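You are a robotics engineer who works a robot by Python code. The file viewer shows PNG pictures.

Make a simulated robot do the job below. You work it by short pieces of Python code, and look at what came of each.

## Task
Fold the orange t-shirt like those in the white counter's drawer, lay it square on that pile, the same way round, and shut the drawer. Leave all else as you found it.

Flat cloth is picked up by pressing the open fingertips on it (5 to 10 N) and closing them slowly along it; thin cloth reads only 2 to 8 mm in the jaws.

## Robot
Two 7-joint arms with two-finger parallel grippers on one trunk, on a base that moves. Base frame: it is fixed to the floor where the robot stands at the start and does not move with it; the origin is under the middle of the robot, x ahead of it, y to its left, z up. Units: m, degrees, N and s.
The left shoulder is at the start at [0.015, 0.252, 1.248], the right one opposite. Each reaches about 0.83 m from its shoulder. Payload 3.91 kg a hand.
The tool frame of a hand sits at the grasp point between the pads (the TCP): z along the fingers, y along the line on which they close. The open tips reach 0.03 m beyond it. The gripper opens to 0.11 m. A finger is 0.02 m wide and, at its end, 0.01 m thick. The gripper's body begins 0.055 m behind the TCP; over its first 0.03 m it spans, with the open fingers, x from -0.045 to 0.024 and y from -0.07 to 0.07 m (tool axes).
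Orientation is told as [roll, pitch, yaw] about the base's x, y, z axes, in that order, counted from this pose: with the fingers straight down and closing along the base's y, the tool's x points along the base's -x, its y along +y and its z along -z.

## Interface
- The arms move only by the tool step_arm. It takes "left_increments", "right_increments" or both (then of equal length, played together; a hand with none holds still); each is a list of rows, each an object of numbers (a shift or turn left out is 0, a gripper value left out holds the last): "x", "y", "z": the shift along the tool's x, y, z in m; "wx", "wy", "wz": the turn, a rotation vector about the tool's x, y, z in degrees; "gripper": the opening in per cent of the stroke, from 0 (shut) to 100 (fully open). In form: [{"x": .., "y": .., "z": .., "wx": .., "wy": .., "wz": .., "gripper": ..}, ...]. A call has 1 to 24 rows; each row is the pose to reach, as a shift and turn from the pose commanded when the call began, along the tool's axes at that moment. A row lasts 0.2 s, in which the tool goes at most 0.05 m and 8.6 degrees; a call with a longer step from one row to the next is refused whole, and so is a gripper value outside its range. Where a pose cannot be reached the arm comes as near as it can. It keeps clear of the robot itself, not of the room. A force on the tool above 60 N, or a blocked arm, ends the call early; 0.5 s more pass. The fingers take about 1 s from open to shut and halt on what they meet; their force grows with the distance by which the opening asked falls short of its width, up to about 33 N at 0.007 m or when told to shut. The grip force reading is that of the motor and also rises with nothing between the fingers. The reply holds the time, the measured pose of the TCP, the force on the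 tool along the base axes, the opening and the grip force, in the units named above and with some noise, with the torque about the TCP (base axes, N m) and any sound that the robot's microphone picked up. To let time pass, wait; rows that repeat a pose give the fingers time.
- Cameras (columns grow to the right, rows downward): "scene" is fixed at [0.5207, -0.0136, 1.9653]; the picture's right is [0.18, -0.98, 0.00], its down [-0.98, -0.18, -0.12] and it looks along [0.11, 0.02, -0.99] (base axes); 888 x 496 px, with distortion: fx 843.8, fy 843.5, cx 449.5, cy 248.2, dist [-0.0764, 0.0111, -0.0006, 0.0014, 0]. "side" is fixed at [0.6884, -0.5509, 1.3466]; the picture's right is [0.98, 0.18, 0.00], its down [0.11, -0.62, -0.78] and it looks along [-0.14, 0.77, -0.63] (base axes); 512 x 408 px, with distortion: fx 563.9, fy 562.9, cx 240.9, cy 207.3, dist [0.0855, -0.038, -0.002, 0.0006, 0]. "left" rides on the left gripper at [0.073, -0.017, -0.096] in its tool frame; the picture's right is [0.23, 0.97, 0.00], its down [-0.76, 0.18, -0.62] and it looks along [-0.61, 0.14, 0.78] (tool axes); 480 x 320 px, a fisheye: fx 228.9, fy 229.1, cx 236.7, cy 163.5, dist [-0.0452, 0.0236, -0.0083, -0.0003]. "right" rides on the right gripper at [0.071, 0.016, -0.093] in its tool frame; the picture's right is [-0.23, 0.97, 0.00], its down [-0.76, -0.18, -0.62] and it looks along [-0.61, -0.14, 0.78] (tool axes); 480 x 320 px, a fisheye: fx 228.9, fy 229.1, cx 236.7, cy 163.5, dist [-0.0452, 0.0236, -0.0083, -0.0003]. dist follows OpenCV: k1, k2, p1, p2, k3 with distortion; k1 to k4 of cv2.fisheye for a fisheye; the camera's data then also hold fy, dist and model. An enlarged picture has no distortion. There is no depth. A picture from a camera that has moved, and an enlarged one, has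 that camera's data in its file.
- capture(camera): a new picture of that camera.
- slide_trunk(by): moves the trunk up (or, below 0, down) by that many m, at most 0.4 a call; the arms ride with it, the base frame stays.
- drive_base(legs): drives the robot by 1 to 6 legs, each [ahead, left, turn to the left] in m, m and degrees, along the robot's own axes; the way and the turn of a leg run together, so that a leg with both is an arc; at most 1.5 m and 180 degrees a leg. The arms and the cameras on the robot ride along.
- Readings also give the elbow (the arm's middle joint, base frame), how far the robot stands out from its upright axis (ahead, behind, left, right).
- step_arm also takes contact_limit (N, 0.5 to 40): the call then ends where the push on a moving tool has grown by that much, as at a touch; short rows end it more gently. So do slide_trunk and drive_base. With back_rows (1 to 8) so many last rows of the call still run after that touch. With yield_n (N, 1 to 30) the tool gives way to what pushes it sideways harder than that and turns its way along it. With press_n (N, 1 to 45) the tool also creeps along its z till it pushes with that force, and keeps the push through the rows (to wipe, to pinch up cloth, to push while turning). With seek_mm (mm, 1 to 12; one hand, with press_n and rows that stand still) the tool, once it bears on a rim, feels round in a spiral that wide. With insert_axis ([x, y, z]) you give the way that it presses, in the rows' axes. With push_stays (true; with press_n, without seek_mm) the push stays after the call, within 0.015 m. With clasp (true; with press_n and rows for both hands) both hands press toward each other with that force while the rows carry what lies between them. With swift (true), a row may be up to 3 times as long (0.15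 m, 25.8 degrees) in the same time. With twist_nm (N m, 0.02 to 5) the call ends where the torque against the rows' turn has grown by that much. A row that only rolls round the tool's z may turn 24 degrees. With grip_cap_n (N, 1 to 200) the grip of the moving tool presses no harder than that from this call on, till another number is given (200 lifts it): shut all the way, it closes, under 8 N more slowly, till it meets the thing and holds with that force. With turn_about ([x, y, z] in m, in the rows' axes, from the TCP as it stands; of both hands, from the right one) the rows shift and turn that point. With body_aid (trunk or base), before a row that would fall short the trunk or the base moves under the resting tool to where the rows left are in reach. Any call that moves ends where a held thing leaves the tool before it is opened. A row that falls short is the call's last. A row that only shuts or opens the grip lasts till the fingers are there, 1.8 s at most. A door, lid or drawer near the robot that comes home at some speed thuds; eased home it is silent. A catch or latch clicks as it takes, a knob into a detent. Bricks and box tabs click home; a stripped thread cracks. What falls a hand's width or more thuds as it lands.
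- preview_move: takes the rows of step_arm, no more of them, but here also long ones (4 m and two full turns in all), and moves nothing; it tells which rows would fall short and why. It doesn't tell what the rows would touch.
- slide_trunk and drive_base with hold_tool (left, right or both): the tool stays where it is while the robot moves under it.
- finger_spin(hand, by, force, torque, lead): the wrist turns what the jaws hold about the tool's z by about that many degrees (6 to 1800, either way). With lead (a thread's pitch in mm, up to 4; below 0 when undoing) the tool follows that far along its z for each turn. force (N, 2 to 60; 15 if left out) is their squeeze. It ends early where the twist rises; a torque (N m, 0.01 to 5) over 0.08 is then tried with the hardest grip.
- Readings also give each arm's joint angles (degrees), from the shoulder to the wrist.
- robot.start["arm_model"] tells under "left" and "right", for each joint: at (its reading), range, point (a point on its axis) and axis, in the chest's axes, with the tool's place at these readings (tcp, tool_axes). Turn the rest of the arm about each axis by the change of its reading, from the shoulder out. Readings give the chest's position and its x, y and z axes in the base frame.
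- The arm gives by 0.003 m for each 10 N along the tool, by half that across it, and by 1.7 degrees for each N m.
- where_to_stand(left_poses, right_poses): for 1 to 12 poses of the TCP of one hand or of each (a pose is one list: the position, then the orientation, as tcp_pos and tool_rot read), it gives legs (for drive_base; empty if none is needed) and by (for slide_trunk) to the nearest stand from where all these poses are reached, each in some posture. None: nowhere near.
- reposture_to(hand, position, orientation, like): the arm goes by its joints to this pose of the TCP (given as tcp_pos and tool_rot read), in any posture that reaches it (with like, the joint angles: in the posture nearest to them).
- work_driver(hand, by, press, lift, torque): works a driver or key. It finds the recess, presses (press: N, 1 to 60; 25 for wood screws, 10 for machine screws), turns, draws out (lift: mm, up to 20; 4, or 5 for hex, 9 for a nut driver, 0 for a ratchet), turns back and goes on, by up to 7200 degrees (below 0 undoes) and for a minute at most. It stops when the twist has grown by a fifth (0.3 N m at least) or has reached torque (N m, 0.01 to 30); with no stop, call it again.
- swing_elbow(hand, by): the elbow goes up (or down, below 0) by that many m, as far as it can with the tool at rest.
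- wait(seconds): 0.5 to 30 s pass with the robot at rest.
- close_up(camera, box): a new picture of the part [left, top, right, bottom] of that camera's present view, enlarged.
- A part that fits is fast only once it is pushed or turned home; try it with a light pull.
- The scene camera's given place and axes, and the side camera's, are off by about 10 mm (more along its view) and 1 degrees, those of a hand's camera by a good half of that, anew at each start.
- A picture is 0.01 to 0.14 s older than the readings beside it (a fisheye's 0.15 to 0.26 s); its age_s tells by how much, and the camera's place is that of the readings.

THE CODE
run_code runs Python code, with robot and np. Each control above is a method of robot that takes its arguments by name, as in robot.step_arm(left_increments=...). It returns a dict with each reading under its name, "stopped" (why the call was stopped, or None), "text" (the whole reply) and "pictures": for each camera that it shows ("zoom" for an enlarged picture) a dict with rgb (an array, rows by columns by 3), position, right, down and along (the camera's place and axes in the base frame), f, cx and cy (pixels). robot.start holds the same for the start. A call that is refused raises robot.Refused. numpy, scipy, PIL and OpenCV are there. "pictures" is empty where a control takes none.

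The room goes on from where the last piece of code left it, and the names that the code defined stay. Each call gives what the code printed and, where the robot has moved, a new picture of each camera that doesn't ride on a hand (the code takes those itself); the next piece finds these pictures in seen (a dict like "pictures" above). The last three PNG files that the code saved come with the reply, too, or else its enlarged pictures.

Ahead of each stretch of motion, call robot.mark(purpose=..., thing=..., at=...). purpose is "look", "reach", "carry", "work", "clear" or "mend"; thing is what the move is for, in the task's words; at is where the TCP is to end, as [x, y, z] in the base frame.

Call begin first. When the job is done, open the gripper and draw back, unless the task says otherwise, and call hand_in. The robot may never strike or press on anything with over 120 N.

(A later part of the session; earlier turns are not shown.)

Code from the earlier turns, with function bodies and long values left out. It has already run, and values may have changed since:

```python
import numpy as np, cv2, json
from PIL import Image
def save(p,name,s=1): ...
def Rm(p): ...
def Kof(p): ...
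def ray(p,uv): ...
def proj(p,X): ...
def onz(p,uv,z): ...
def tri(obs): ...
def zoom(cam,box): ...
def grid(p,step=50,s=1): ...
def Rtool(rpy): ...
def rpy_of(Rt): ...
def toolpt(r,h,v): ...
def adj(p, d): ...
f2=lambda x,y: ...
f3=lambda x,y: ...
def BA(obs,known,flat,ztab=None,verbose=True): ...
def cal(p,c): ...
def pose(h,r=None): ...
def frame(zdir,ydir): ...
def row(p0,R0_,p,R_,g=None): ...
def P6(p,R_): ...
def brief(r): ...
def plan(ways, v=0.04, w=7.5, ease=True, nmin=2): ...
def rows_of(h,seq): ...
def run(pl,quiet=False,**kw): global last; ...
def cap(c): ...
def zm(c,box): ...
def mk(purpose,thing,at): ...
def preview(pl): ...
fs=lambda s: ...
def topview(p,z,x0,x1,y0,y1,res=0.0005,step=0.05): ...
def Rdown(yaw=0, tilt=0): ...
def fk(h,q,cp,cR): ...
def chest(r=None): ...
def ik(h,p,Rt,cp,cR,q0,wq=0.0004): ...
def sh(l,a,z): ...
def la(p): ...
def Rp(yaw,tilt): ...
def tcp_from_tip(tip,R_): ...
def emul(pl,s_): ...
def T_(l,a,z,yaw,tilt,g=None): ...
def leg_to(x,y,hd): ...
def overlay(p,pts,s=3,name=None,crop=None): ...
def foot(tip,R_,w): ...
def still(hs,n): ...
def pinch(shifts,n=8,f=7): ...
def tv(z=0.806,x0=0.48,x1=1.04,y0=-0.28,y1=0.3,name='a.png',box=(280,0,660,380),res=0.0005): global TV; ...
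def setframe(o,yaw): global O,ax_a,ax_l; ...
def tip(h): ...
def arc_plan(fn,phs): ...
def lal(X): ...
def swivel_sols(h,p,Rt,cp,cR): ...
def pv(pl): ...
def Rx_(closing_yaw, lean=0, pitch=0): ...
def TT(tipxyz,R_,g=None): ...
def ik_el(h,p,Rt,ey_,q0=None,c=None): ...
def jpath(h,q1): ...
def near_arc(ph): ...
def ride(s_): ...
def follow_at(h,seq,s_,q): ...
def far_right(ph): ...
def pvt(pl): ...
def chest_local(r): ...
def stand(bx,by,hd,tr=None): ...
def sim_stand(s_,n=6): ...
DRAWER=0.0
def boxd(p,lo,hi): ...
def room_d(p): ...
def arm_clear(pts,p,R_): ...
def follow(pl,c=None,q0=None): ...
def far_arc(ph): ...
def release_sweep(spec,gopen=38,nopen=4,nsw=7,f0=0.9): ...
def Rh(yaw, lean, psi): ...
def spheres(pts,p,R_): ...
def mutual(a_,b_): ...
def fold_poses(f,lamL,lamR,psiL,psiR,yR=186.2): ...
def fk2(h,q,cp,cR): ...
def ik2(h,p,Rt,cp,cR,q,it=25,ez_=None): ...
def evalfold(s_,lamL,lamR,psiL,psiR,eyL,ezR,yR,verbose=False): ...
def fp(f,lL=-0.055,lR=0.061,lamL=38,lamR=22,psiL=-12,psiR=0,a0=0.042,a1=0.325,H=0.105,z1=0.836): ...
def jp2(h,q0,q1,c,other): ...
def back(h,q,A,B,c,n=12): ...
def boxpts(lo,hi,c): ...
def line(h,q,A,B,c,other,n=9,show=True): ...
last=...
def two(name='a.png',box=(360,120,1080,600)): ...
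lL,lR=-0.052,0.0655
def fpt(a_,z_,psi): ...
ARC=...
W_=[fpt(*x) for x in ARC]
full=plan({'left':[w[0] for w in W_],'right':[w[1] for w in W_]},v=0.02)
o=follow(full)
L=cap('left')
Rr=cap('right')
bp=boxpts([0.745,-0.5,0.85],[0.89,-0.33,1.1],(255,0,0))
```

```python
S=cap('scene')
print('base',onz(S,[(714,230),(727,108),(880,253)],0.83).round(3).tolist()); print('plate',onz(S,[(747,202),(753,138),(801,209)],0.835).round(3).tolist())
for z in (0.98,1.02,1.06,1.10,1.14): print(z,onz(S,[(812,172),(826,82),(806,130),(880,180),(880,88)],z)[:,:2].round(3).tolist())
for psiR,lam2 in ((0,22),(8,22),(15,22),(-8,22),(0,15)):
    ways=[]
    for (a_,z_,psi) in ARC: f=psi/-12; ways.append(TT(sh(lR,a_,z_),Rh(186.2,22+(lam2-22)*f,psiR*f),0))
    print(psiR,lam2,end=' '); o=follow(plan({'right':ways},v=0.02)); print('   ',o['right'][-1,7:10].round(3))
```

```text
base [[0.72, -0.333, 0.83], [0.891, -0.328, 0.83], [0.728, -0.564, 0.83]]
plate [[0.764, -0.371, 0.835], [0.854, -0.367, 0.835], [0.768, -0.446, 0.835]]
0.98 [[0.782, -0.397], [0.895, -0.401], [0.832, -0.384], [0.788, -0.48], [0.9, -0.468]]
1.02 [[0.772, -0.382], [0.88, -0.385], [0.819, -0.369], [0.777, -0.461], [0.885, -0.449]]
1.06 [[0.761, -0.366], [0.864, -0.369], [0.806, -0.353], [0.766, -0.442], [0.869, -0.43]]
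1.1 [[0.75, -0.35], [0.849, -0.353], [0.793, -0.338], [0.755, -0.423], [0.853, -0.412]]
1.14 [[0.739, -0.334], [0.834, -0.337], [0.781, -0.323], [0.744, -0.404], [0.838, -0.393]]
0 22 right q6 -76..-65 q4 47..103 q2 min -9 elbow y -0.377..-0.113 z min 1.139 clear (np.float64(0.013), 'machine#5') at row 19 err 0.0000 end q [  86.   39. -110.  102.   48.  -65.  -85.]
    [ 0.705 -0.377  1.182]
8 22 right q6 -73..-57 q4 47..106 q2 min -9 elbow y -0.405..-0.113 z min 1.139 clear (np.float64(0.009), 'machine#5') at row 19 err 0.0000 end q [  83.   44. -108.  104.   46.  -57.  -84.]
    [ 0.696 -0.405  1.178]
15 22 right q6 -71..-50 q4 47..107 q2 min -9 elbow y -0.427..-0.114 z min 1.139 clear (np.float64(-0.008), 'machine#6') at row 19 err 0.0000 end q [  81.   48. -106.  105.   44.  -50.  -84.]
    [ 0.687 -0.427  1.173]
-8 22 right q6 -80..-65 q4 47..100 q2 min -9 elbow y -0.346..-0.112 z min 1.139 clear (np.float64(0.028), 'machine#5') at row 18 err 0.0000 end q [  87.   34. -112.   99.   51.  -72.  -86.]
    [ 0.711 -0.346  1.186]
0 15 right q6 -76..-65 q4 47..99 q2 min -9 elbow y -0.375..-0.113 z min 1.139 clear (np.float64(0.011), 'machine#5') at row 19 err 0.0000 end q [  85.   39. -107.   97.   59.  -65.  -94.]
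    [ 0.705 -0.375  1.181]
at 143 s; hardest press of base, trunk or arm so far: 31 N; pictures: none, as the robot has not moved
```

```python
def room_d(p):
    d={'wall':0.345+0.024*(p[0]-0.5)-p[1]-(0.004 if p[0]<0.2 else 0),
       'counter':boxd(p,[0.515-0.024*p[1],-0.25,0.62],[1.2,0.4,0.802]),'table':boxd(p,[0.53,-1.5,0.7],[1.2,-0.275,0.77]),
       'machine':min(boxd(p,[0.715,-0.8,0.7],[0.9,-0.325,0.85]),boxd(p,[0.75,-0.8,0.7],[0.875,-0.34,1.085]))}
    if DRAWER>0:
        x0=0.525-DRAWER; d['drawerfront']=boxd(p,[x0-0.008,-0.235,0.62],[x0+0.026,0.335,0.775]); d['drawerside']=min(boxd(p,[x0,0.295,0.62],[0.55,0.33,0.76]),boxd(p,[x0,-0.235,0.62],[0.55,-0.2,0.76]))
    return d
def fpt(a_,z_,psi,dl=(0,0),da=(0,0)): return TT(sh(lL+dl[0],a_+da[0],z_+0.002),Rh(6.2,38,psi),0),TT(sh(lR+dl[1],a_+da[1],z_),Rh(186.2,22,psi),0)
W_=[fpt(*x) for x in ARC]
full=plan({'left':[w[0] for w in W_],'right':[w[1] for w in W_]},v=0.02)
o=follow(full); print(o['ok'],len(full['left']),pv(full))
c=chest(); print([round(mutual(spheres(fk('left',o['left'][i,:7],*c)[2],*full['left'][i][:2]),spheres(fk('right',o['right'][i,:7],*c)[2],*full['right'][i][:2]))[0],3) for i in range(0,len(o['left']),3)])
if o['ok']:
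    mk('work','orange t-shirt (fold in half)',W_[-1][0][0])
    pl=plan({'left':[w[0] for w in W_[:3]],'right':[w[1] for w in W_[:3]]},v=0.02); run(pl)
    two(box=(0,0,1440,960)); Image.open('a.png').resize((1920,640)).save('a.png'); grid(zm('side',(200,60,480,400)),s=2).save('b.png')
```

```text
left q6 -90..-70 q4 89..116 q2 min -18 elbow y 0.063..0.205 z min 0.926 clear (np.float64(0.053), 'counter#10') at row 0 err 0.0000 end q [ 15. -18. -51.  89. -20. -70.  39.]
right q6 -82..-65 q4 47..98 q2 min -10 elbow y -0.331..-0.112 z min 1.139 clear (np.float64(0.048), 'machine#4') at row 18 err 0.0000 end q [  88.   31. -113.   97.   52.  -75.  -86.]
True 19 ok
[np.float64(0.04), np.float64(0.041), np.float64(0.041), np.float64(0.041), np.float64(0.041), np.float64(0.041), np.float64(0.041)]
t=145.6 stopped=None
 left: p=[0.6566, 0.068, 0.9391] rot=[-6.1, -37.3, 10.0] F=[0.4, 0.1, 0.2] w=0.0047 gf=33.2 q=[19.8, -3.5, -39.6, 115.2, -6.7, -89.8, 24.1] el=[0.2889, 0.1571, 0.934]
 right: p=[0.7808, 0.0819, 0.9424] rot=[5.9, 21.8, -171.7] F=[-0.6, 0.3, -0.2] w=0.0065 gf=10.3 q=[91.3, 9.9, -103.6, 80.5, 62.6, -79.9, -87.4] el=[0.7029, -0.205, 1.204]
 base=[0.2855, -0.0755, 22.7] out=[0.57, 0.28, 0.32, 0.35] chest=[0.2729, -0.08, 1.2574] trunk=[-0.507, 0.007]
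 left joints allow a turn about the tool's z of: [320.0, 0.0] | right joints allow a turn about the tool's z of: [300.0, -90.0] | hardest press of base, trunk or arm so far: 31 N | stops so far: 3
at 146 s; hardest press of base, trunk or arm so far: 31 N; pictures: scene, side, a.png, b.png
```

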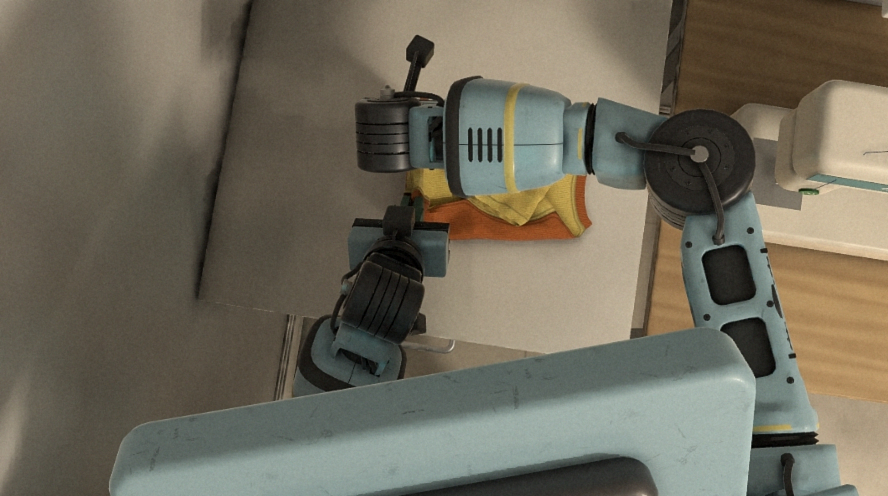

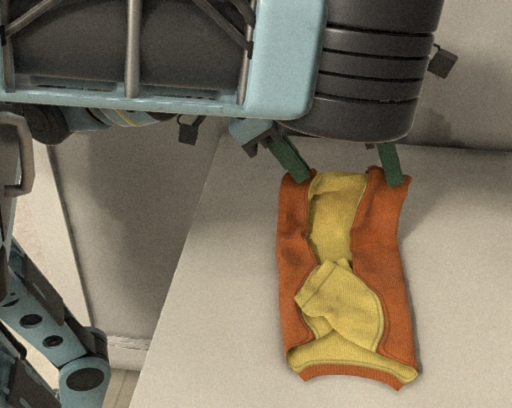

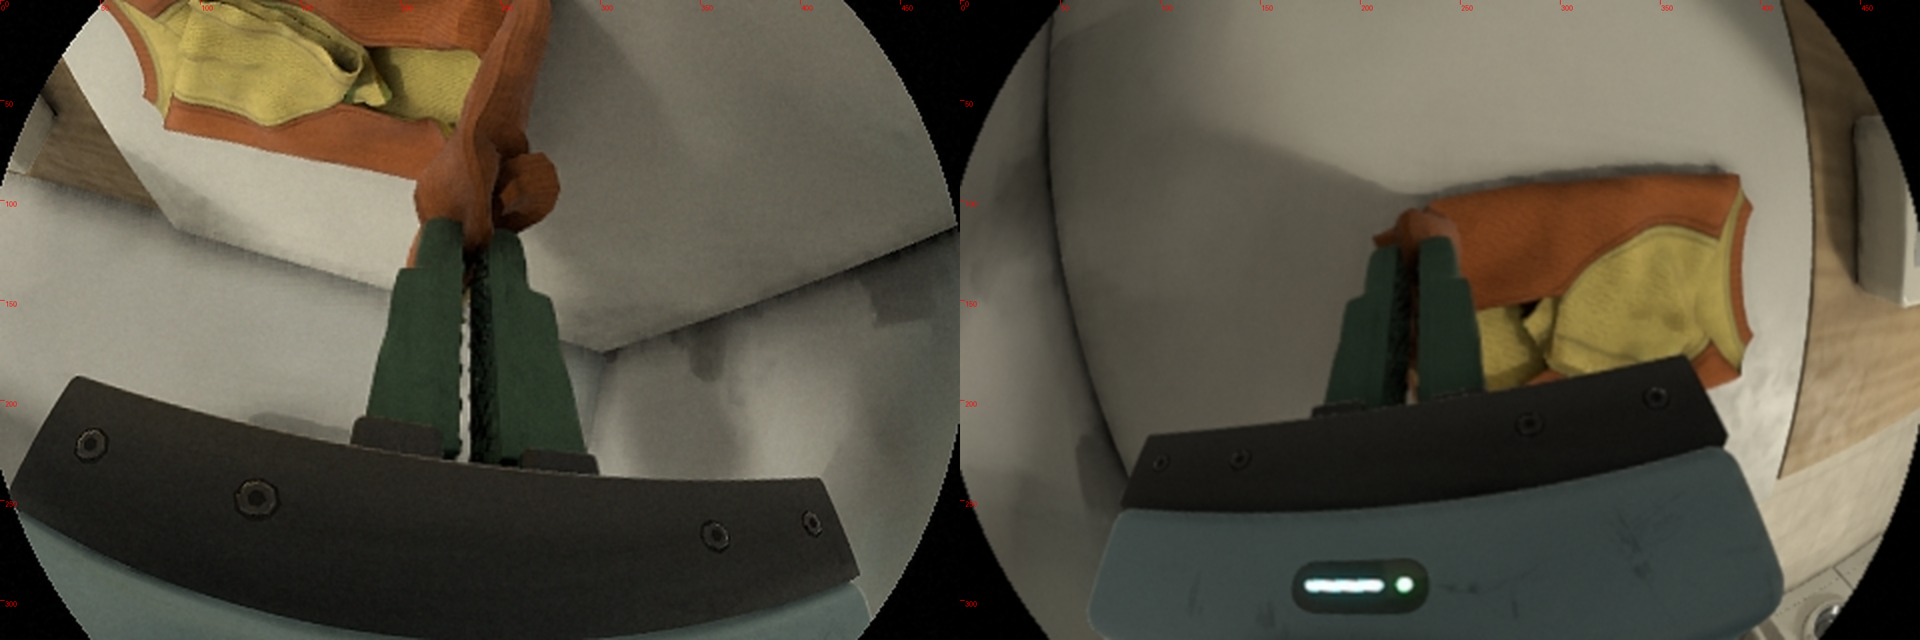

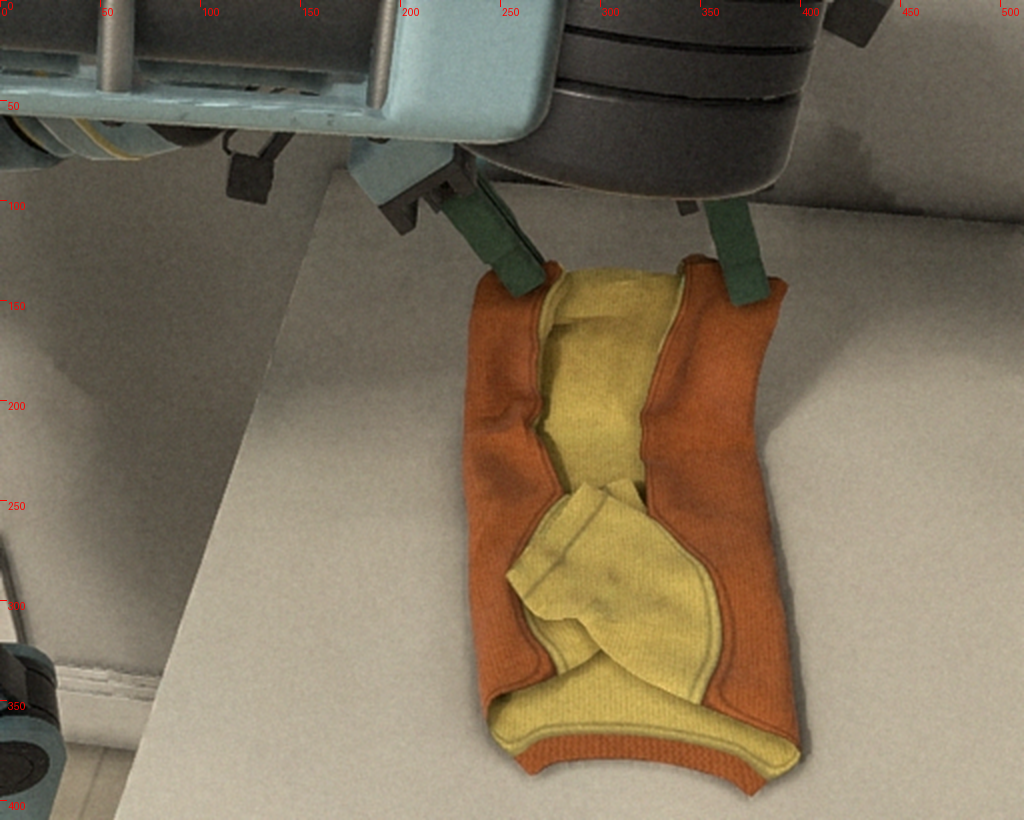

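```python
Zs=zm('side',(260,310,440,408)); Zc=zm('scene',(520,110,640,260))
grid(Zs,s=2).save('c.png')
pl=plan({'left':[w[0] for w in W_[3:7]],'right':[w[1] for w in W_[3:7]]},v=0.02); o=follow(pl)
if o['ok']:
    run(pl)
    two(box=(0,0,1440,960)); Image.open('a.png').resize((1920,640)).save('a.png'); grid(zm('side',(200,160,480,408)),s=2).save('b.png')
```

```text
left q6 -91..-74 q4 93..115 q2 min -17 elbow y 0.074..0.151 z min 0.935 clear (np.float64(0.091), 'counter#10') at row 10 err 0.0000 end q [ 17. -17. -52.  93. -18. -74.  39.]
right q6 -82..-78 q4 82..98 q2 min 11 elbow y -0.325..-0.213 z min 1.195 clear (np.float64(0.056), 'machine#4') at row 10 err 0.0000 end q [  89.   30. -112.   98.   54.  -78.  -87.]
t=148.3 stopped=None
 left: p=[0.6739, -0.0913, 0.8853] rot=[-15.2, -37.2, 15.0] F=[0.4, 0.5, -0.3] w=0.0047 gf=33.2 q=[32.8, -7.1, -67.3, 93.6, -5.0, -77.6, 58.6] el=[0.3529, 0.1521, 0.9598]
 right: p=[0.7984, -0.0766, 0.8862] rot=[12.9, 21.4, -169.3] F=[-0.6, 0.1, -0.5] w=0.0065 gf=11.0 q=[89.4, 30.5, -111.7, 97.9, 54.4, -77.6, -86.4] el=[0.716, -0.3249, 1.1929]
 base=[0.2855, -0.0756, 22.7] out=[0.53, 0.28, 0.31, 0.47] chest=[0.2734, -0.0799, 1.2571] trunk=[-0.507, 0.007]
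 left joints allow a turn about the tool's z of: [220.0, 0.0] | right joints allow a turn about the tool's z of: [300.0, -100.0] | hardest press of base, trunk or arm so far: 31 N | stops so far: 3
at 148 s; hardest press of base, trunk or arm so far: 31 N; pictures: scene, side, c.png, a.png, b.png
```

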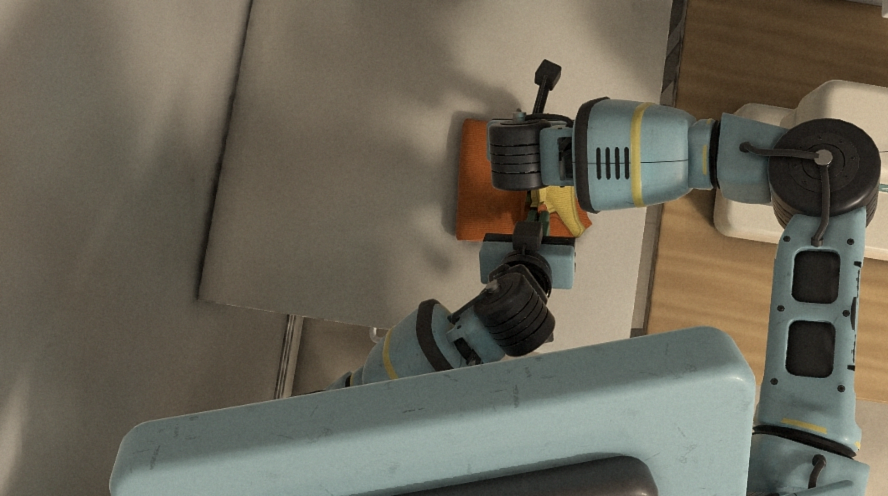

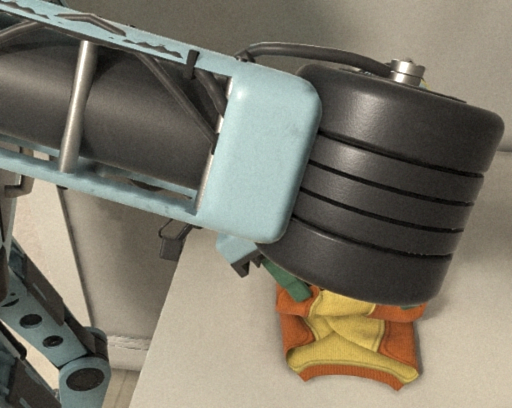

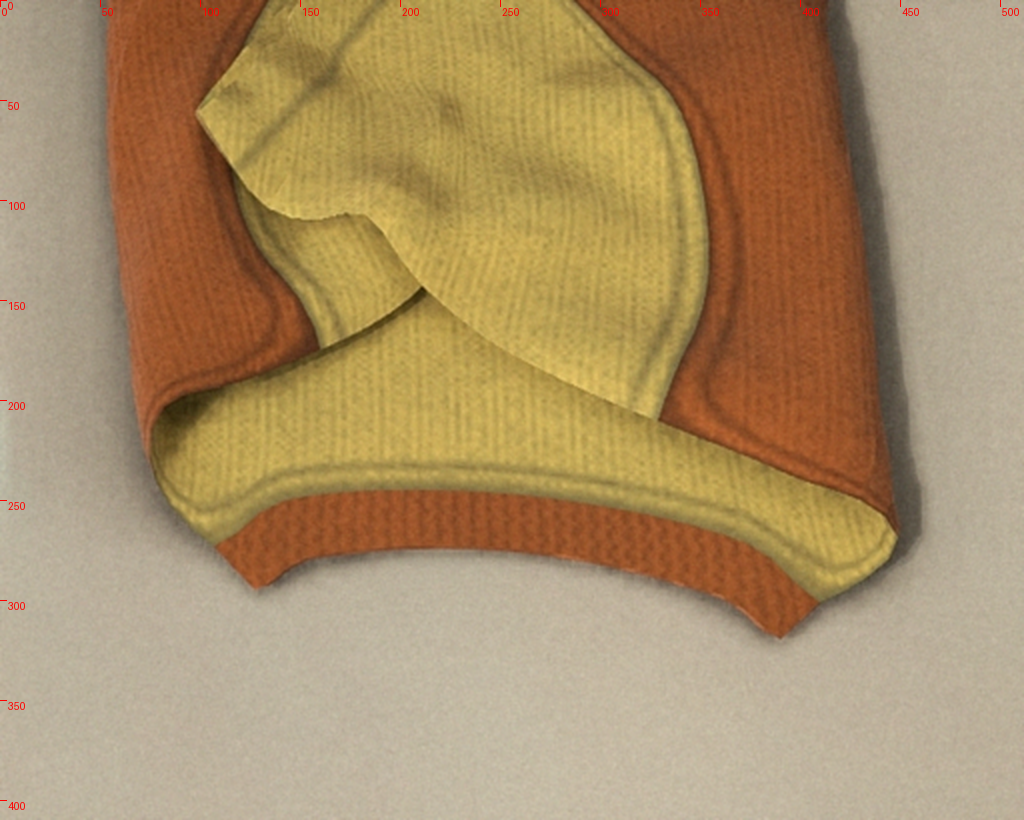

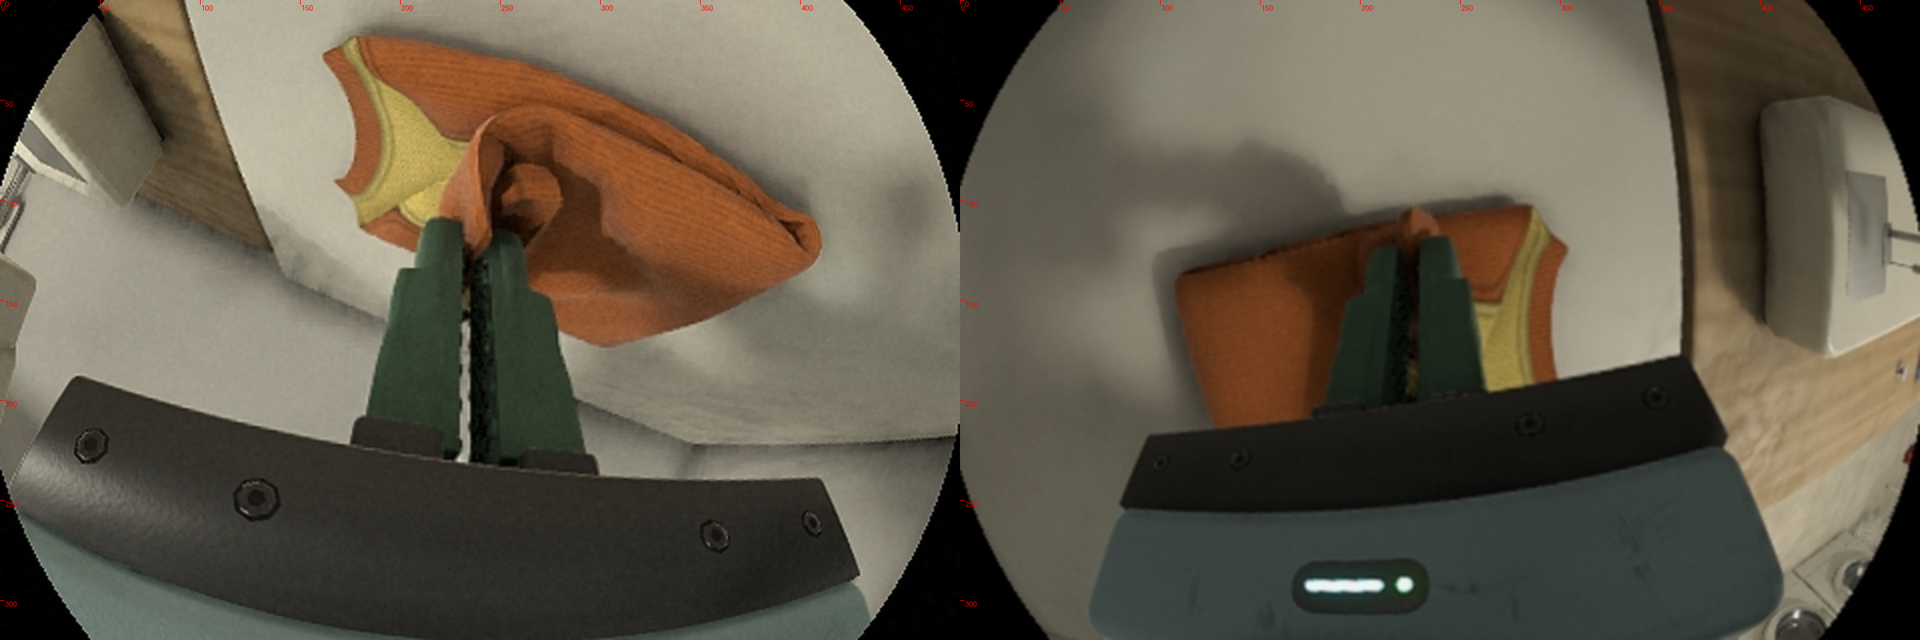

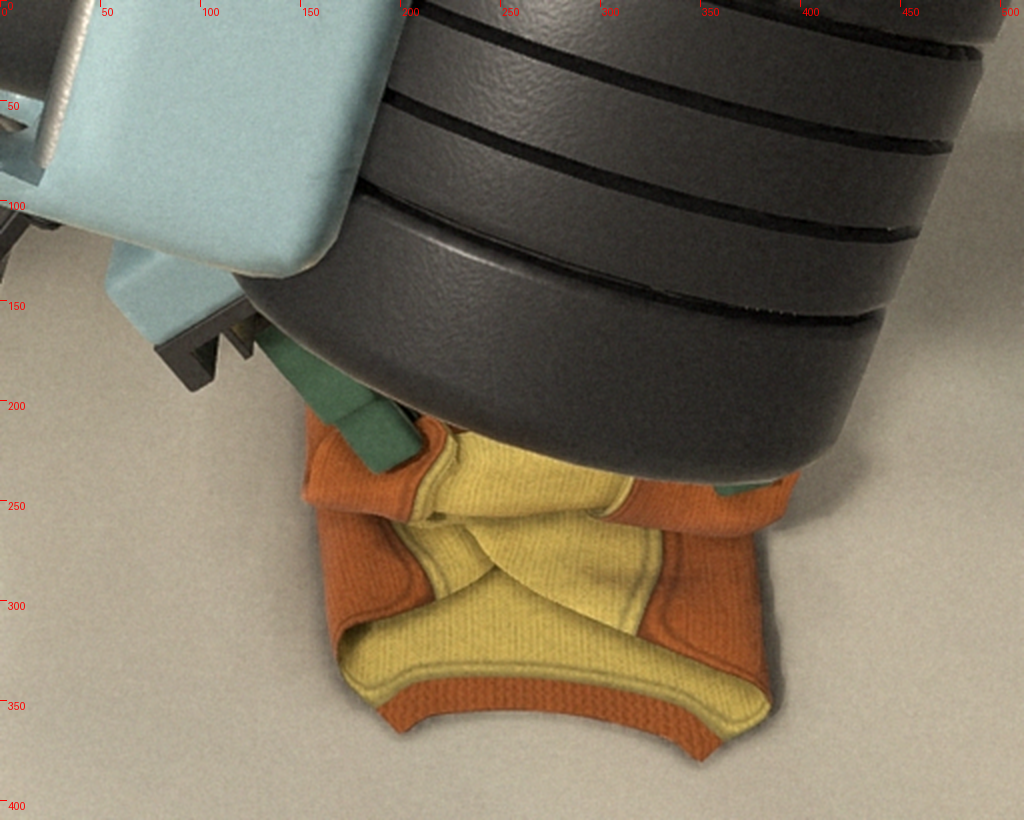

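```python
tv(z=0.812,x0=0.6,x1=0.88,y0=-0.22,y1=0.08,name='a.png',box=(430,90,620,270),res=0.0003)
print('collar tips',lal(onz(Zs,[(129,294),(390,319)],0.806)),'neck',lal(onz(Zs,[(240,275)],0.808)),'shoulders',lal(onz(Zs,[(76,225),(449,268)],0.812)))
L=cap('left'); Rr=cap('right')
for z in (0.812,0.818): print('fold L',lal(onz(L,[(410,120),(304,172)],z)),'fold R',lal(onz(Rr,[(108,143),(125,212)],z)))
print({h:(np.round(la(tip(h)),4),tip(h)[2].round(4)) for h in ('left','right')})
grid(L,s=3).save('b.png')
```

```text
collar tips [[-0.051, 0.383], [0.048, 0.387]] neck [[-0.008, 0.373]] shoulders [[-0.072, 0.356], [0.073, 0.367]]
fold L [[-0.078, 0.192], [0.115, 0.187]] fold R [[0.079, 0.193], [0.008, 0.185]]
fold L [[-0.084, 0.199], [0.098, 0.194]] fold R [[0.079, 0.196], [0.01, 0.188]]
{'left': (array([-0.0522,  0.3035]), np.float64(0.8622)), 'right': (array([0.0658, 0.3031]), np.float64(0.859))}
at 148 s; hardest press of base, trunk or arm so far: 31 N; pictures: a.png, b.png
```

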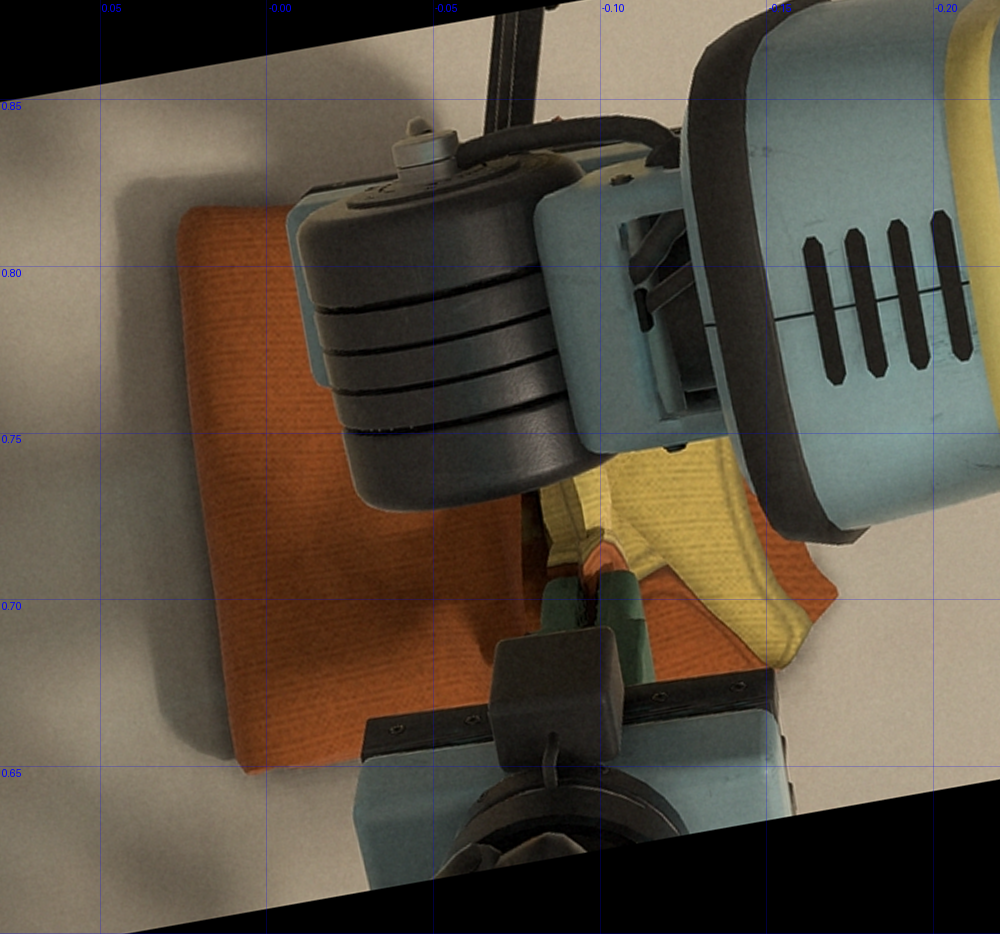

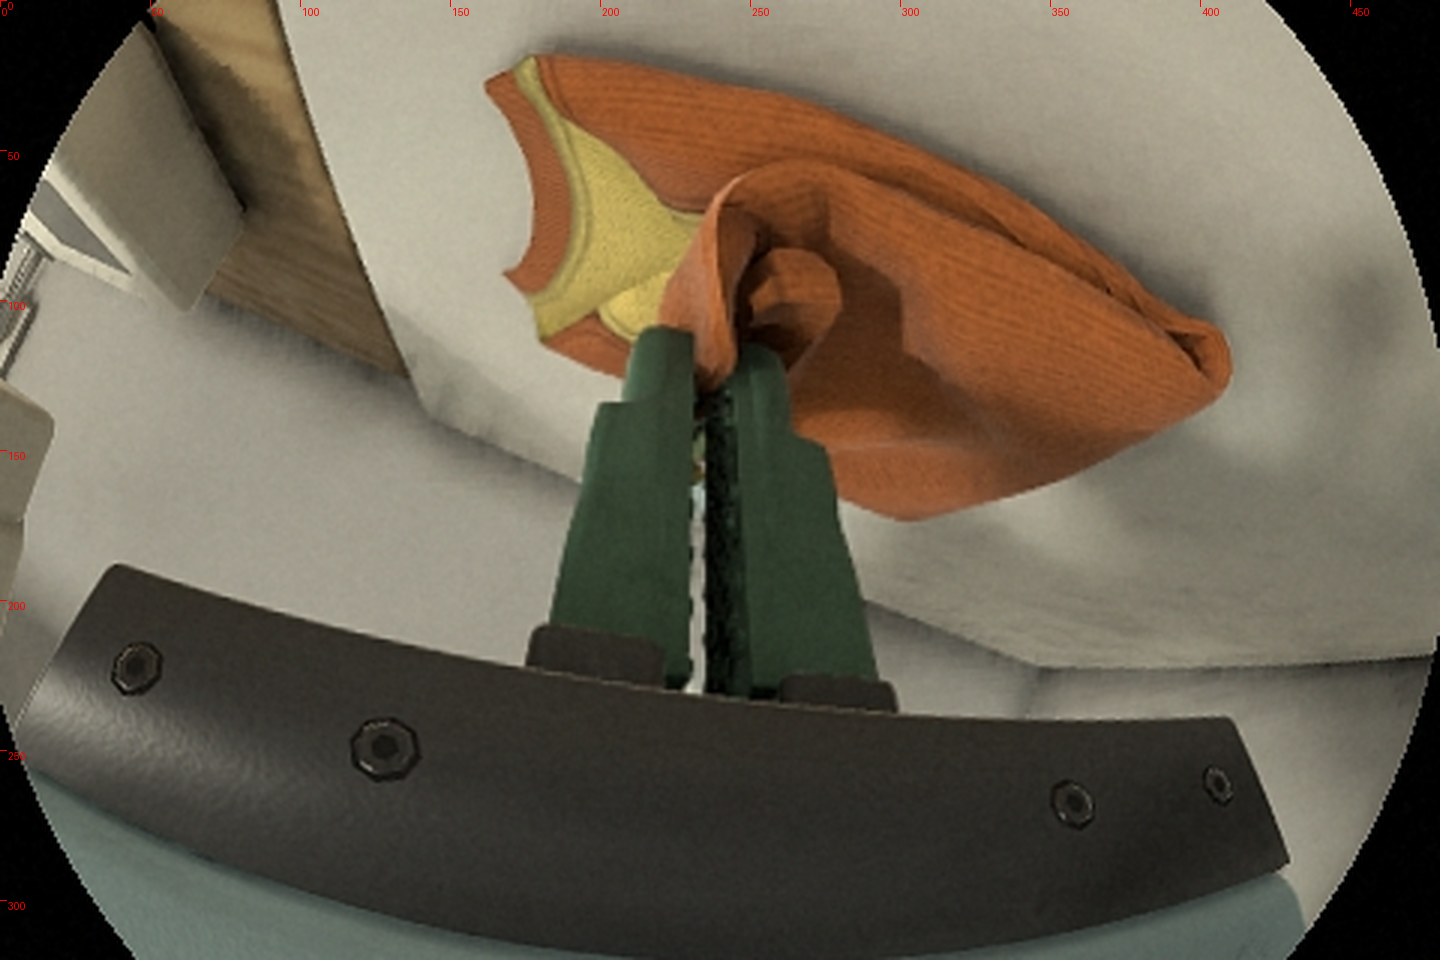

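```python
W2=[fpt(0.311,0.850,-12),fpt(0.317,0.841,-12)]
pl=plan({'left':[w[0] for w in W2],'right':[w[1] for w in W2]},v=0.01); o=follow(pl)
if o['ok']:
    run(pl,quiet=True); print(last['left_contact_force'],last['right_contact_force'],last['left_elbow'],last['right_elbow'])
    two(box=(300,60,1140,660)); grid(zm('side',(250,260,450,408)),s=2).save('b.png')
    tv(z=0.83,x0=0.6,x1=0.88,y0=-0.22,y1=0.08,name='c.png',box=(430,90,620,270),res=0.0003)
```

```text
left q6 -77..-75 q4 89..93 q2 min -9 elbow y 0.140..0.150 z min 0.960 clear (np.float64(0.072), 'counter#10') at row 3 err 0.0000 end q [ 32.  -9. -68.  89.  -7. -75.  60.]
right q6 -77..-76 q4 98..98 q2 min 31 elbow y -0.334..-0.327 z min 1.186 clear (np.float64(0.047), 'machine#4') at row 3 err 0.0000 end q [  88.   32. -113.   98.   52.  -76.  -86.]
[0.4, 0.3, 0.3] [-0.2, 0.3, -0.1] [0.3642, 0.15, 0.9669] [0.714, -0.3351, 1.1861]
at 150 s; hardest press of base, trunk or arm so far: 31 N; pictures: scene, side, a.png, b.png, c.png
```

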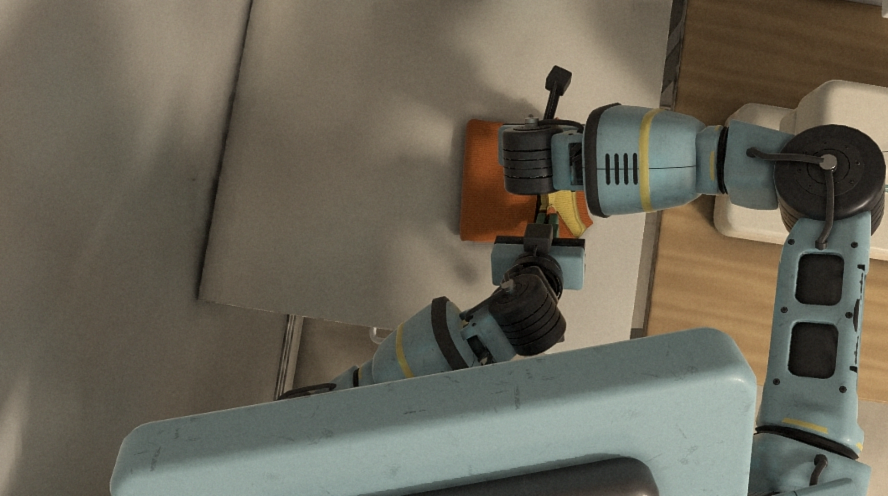

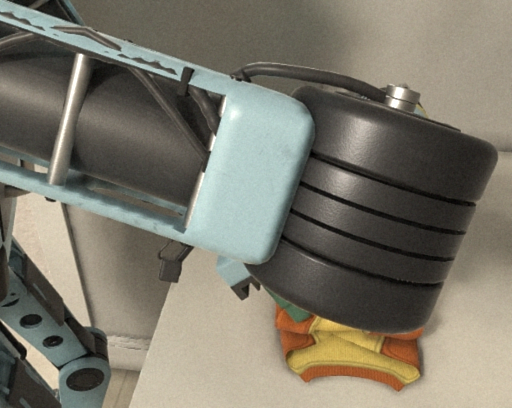

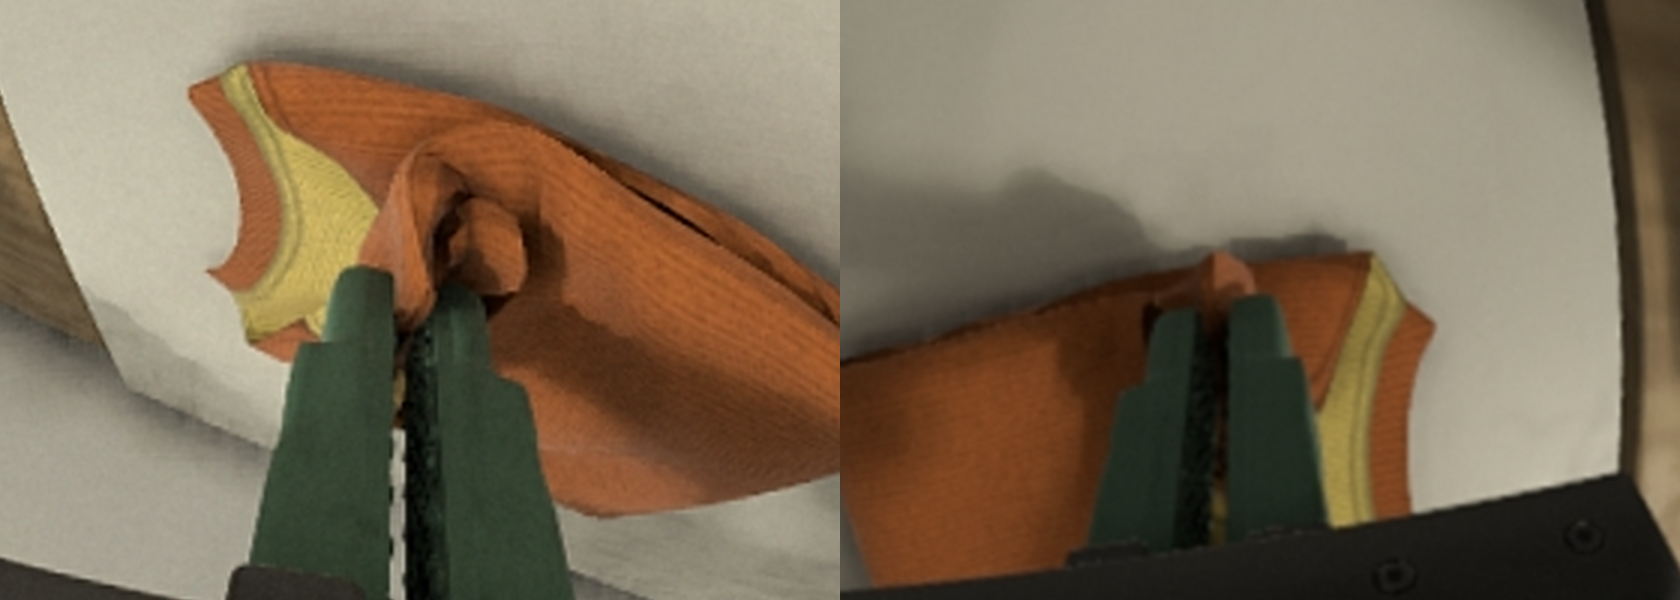

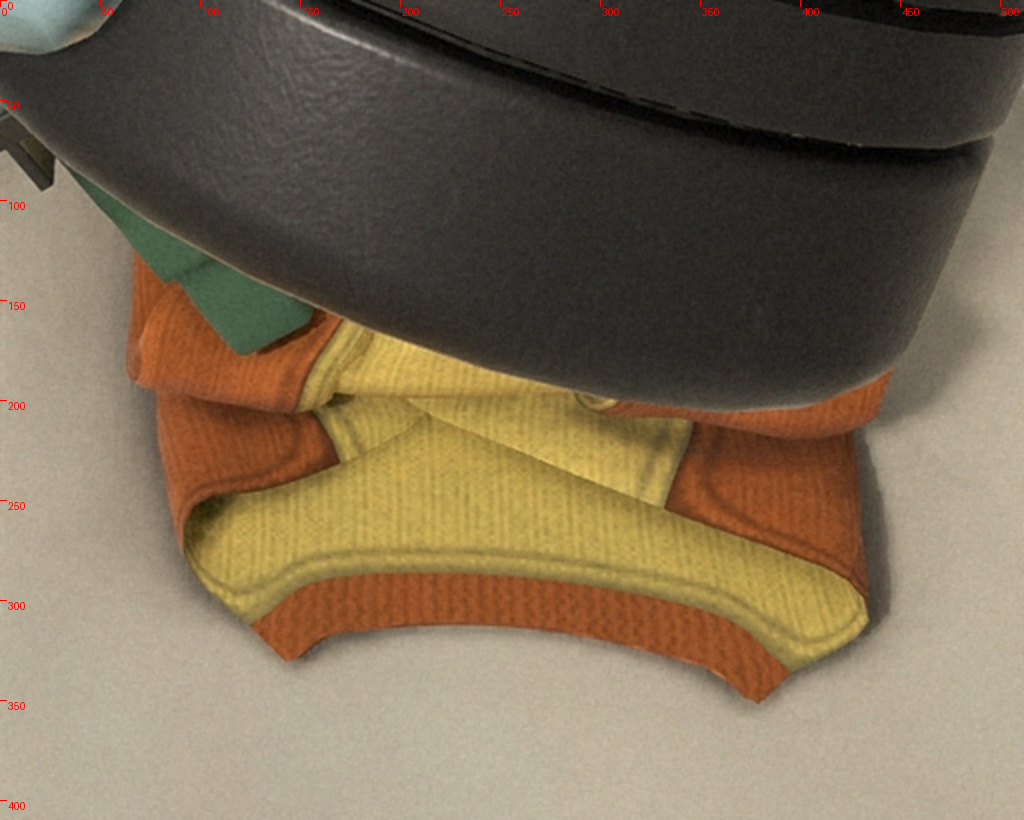

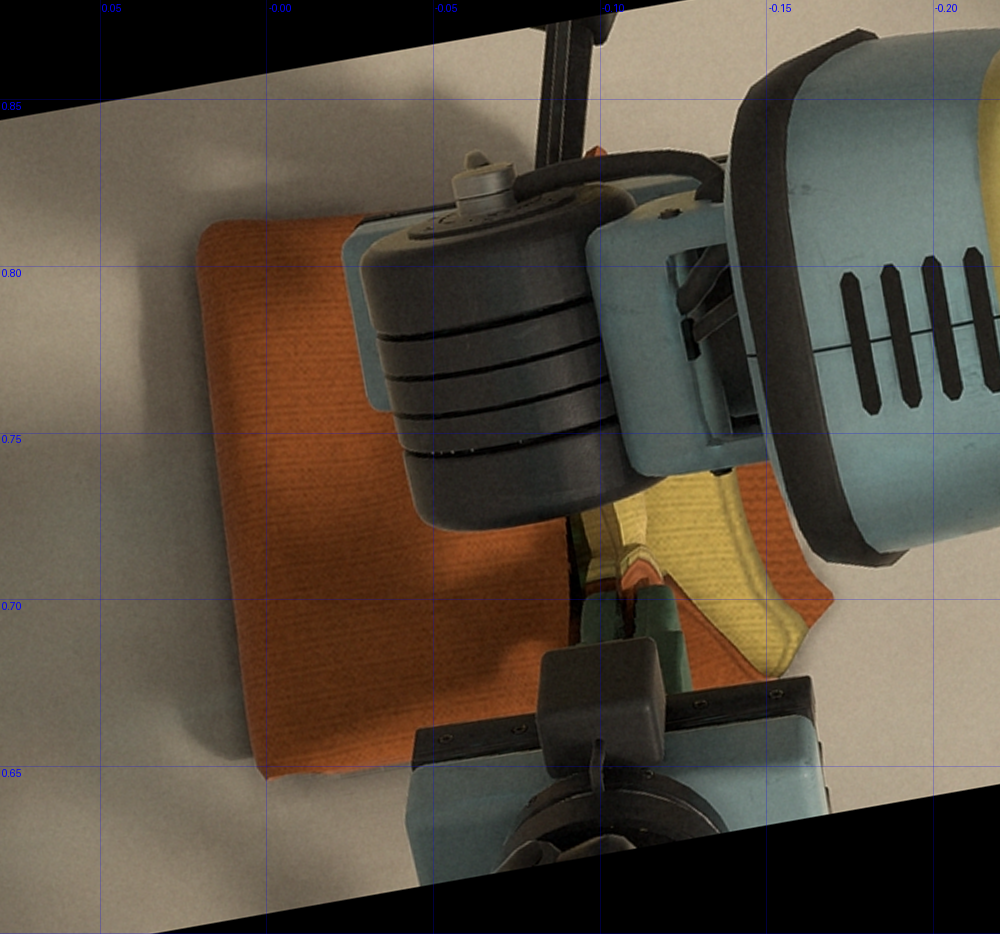

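```python
W2=[fpt(0.29,0.872,-12),fpt(0.255,0.90,-10),fpt(0.22,0.917,-9)]
pl=plan({'left':[w[0] for w in W2],'right':[w[1] for w in W2]},v=0.02); o=follow(pl)
def foldedge():
    Z=zm('scene',(420,90,620,270)); im=np.array(topview(Z,0.812,0.62,0.86,-0.05,0.10,res=0.0005)).astype(int); out=[]
    for x in (0.67,0.70,0.74,0.78,0.80):
        r=int((0.86-x)/0.0005); rw=im[r-2:r+3].mean(0); m=(rw[:,0]>1.55*rw[:,1])&(rw[:,0]>50)
        if m.any(): out.append(np.round(la([x,0.10-np.argmax(m)*0.0005]),3).tolist())
    return out
print(foldedge())
if o['ok']:
    mk('mend','orange t-shirt (set the half fold)',W2[-1][0][0])
    run(pl,quiet=True); print(last['left_elbow'],last['right_elbow'],foldedge())
    two(box=(0,0,1440,960)); Image.open('a.png').resize((1920,640)).save('a.png')
```

```text
left q6 -89..-76 q4 90..109 q2 min -7 elbow y 0.154..0.221 z min 0.967 clear (np.float64(0.061), 'wall#4') at row 7 err 0.0000 end q [ 39.   3. -64. 109.   4. -89.  56.]
right q6 -82..-76 q4 93..98 q2 min 21 elbow y -0.331..-0.269 z min 1.189 clear (np.float64(0.05), 'machine#4') at row 0 err 0.0000 end q [  93.   21. -106.   93.   61.  -82.  -87.]
[[-0.064, 0.201], [-0.034, 0.201], [0.006, 0.201], [0.047, 0.201], [0.067, 0.201]]
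[0.3621, 0.22, 0.9721] [0.7171, -0.2691, 1.212] [[-0.062, 0.182], [-0.032, 0.18]]
at 152 s; hardest press of base, trunk or arm so far: 31 N; pictures: scene, side, a.png
```

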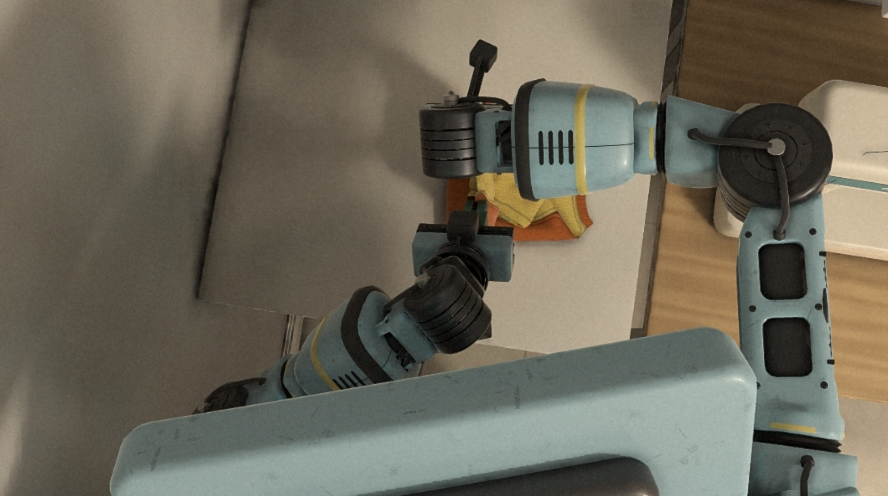

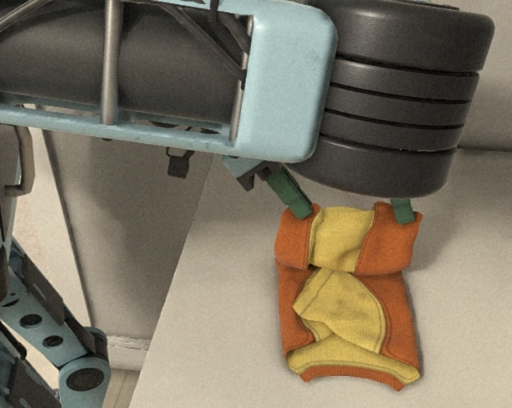

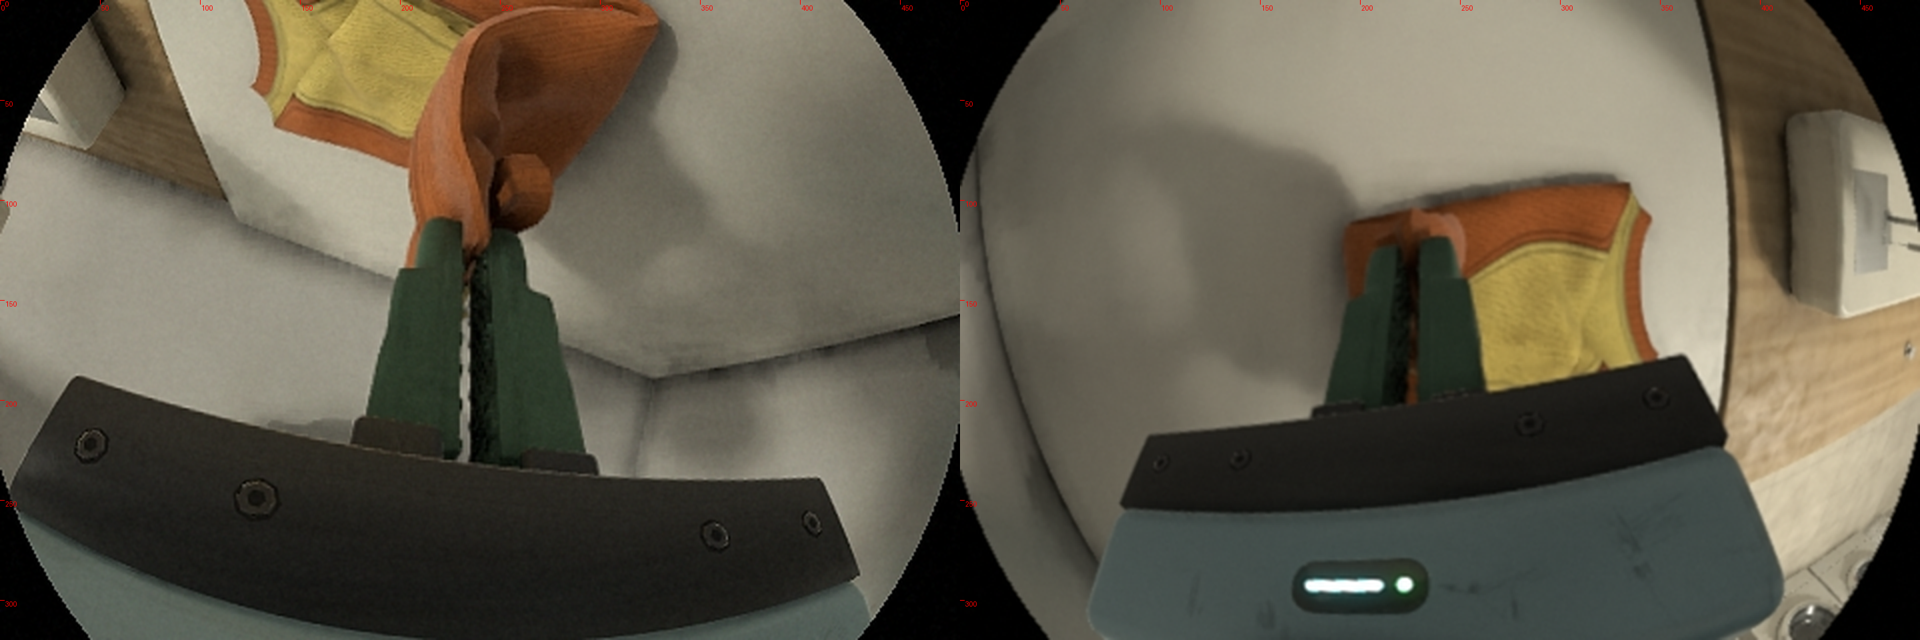

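```python
W2=[fpt(0.25,0.895,-10),fpt(0.276,0.865,-12),fpt(0.293,0.842,-12)]
pl=plan({'left':[w[0] for w in W2],'right':[w[1] for w in W2]},v=0.016); o=follow(pl)
if o['ok']:
    mk('work','orange t-shirt (fold in half)',W2[-1][0][0])
    run(pl,quiet=True); print(last['left_elbow'],last['right_elbow'],foldedge())
    two(box=(300,60,1140,660)); grid(zm('side',(250,260,450,408)),s=2).save('b.png')
```

```text
left q6 -88..-75 q4 92..108 q2 min -4 elbow y 0.169..0.216 z min 0.962 clear (np.float64(0.066), 'wall#4') at row 0 err 0.0000 end q [ 35.  -4. -70.  92.  -3. -75.  62.]
right q6 -82..-77 q4 94..95 q2 min 22 elbow y -0.313..-0.274 z min 1.181 clear (np.float64(0.046), 'machine#4') at row 7 err 0.0000 end q [  87.   28. -111.   95.   53.  -77.  -86.]
[0.357, 0.1678, 0.963] [0.714, -0.314, 1.1821] [[-0.063, 0.189], [-0.033, 0.189], [0.008, 0.188], [0.048, 0.188], [0.068, 0.189]]
at 154 s; hardest press of base, trunk or arm so far: 31 N; pictures: scene, side, a.png, b.png
```

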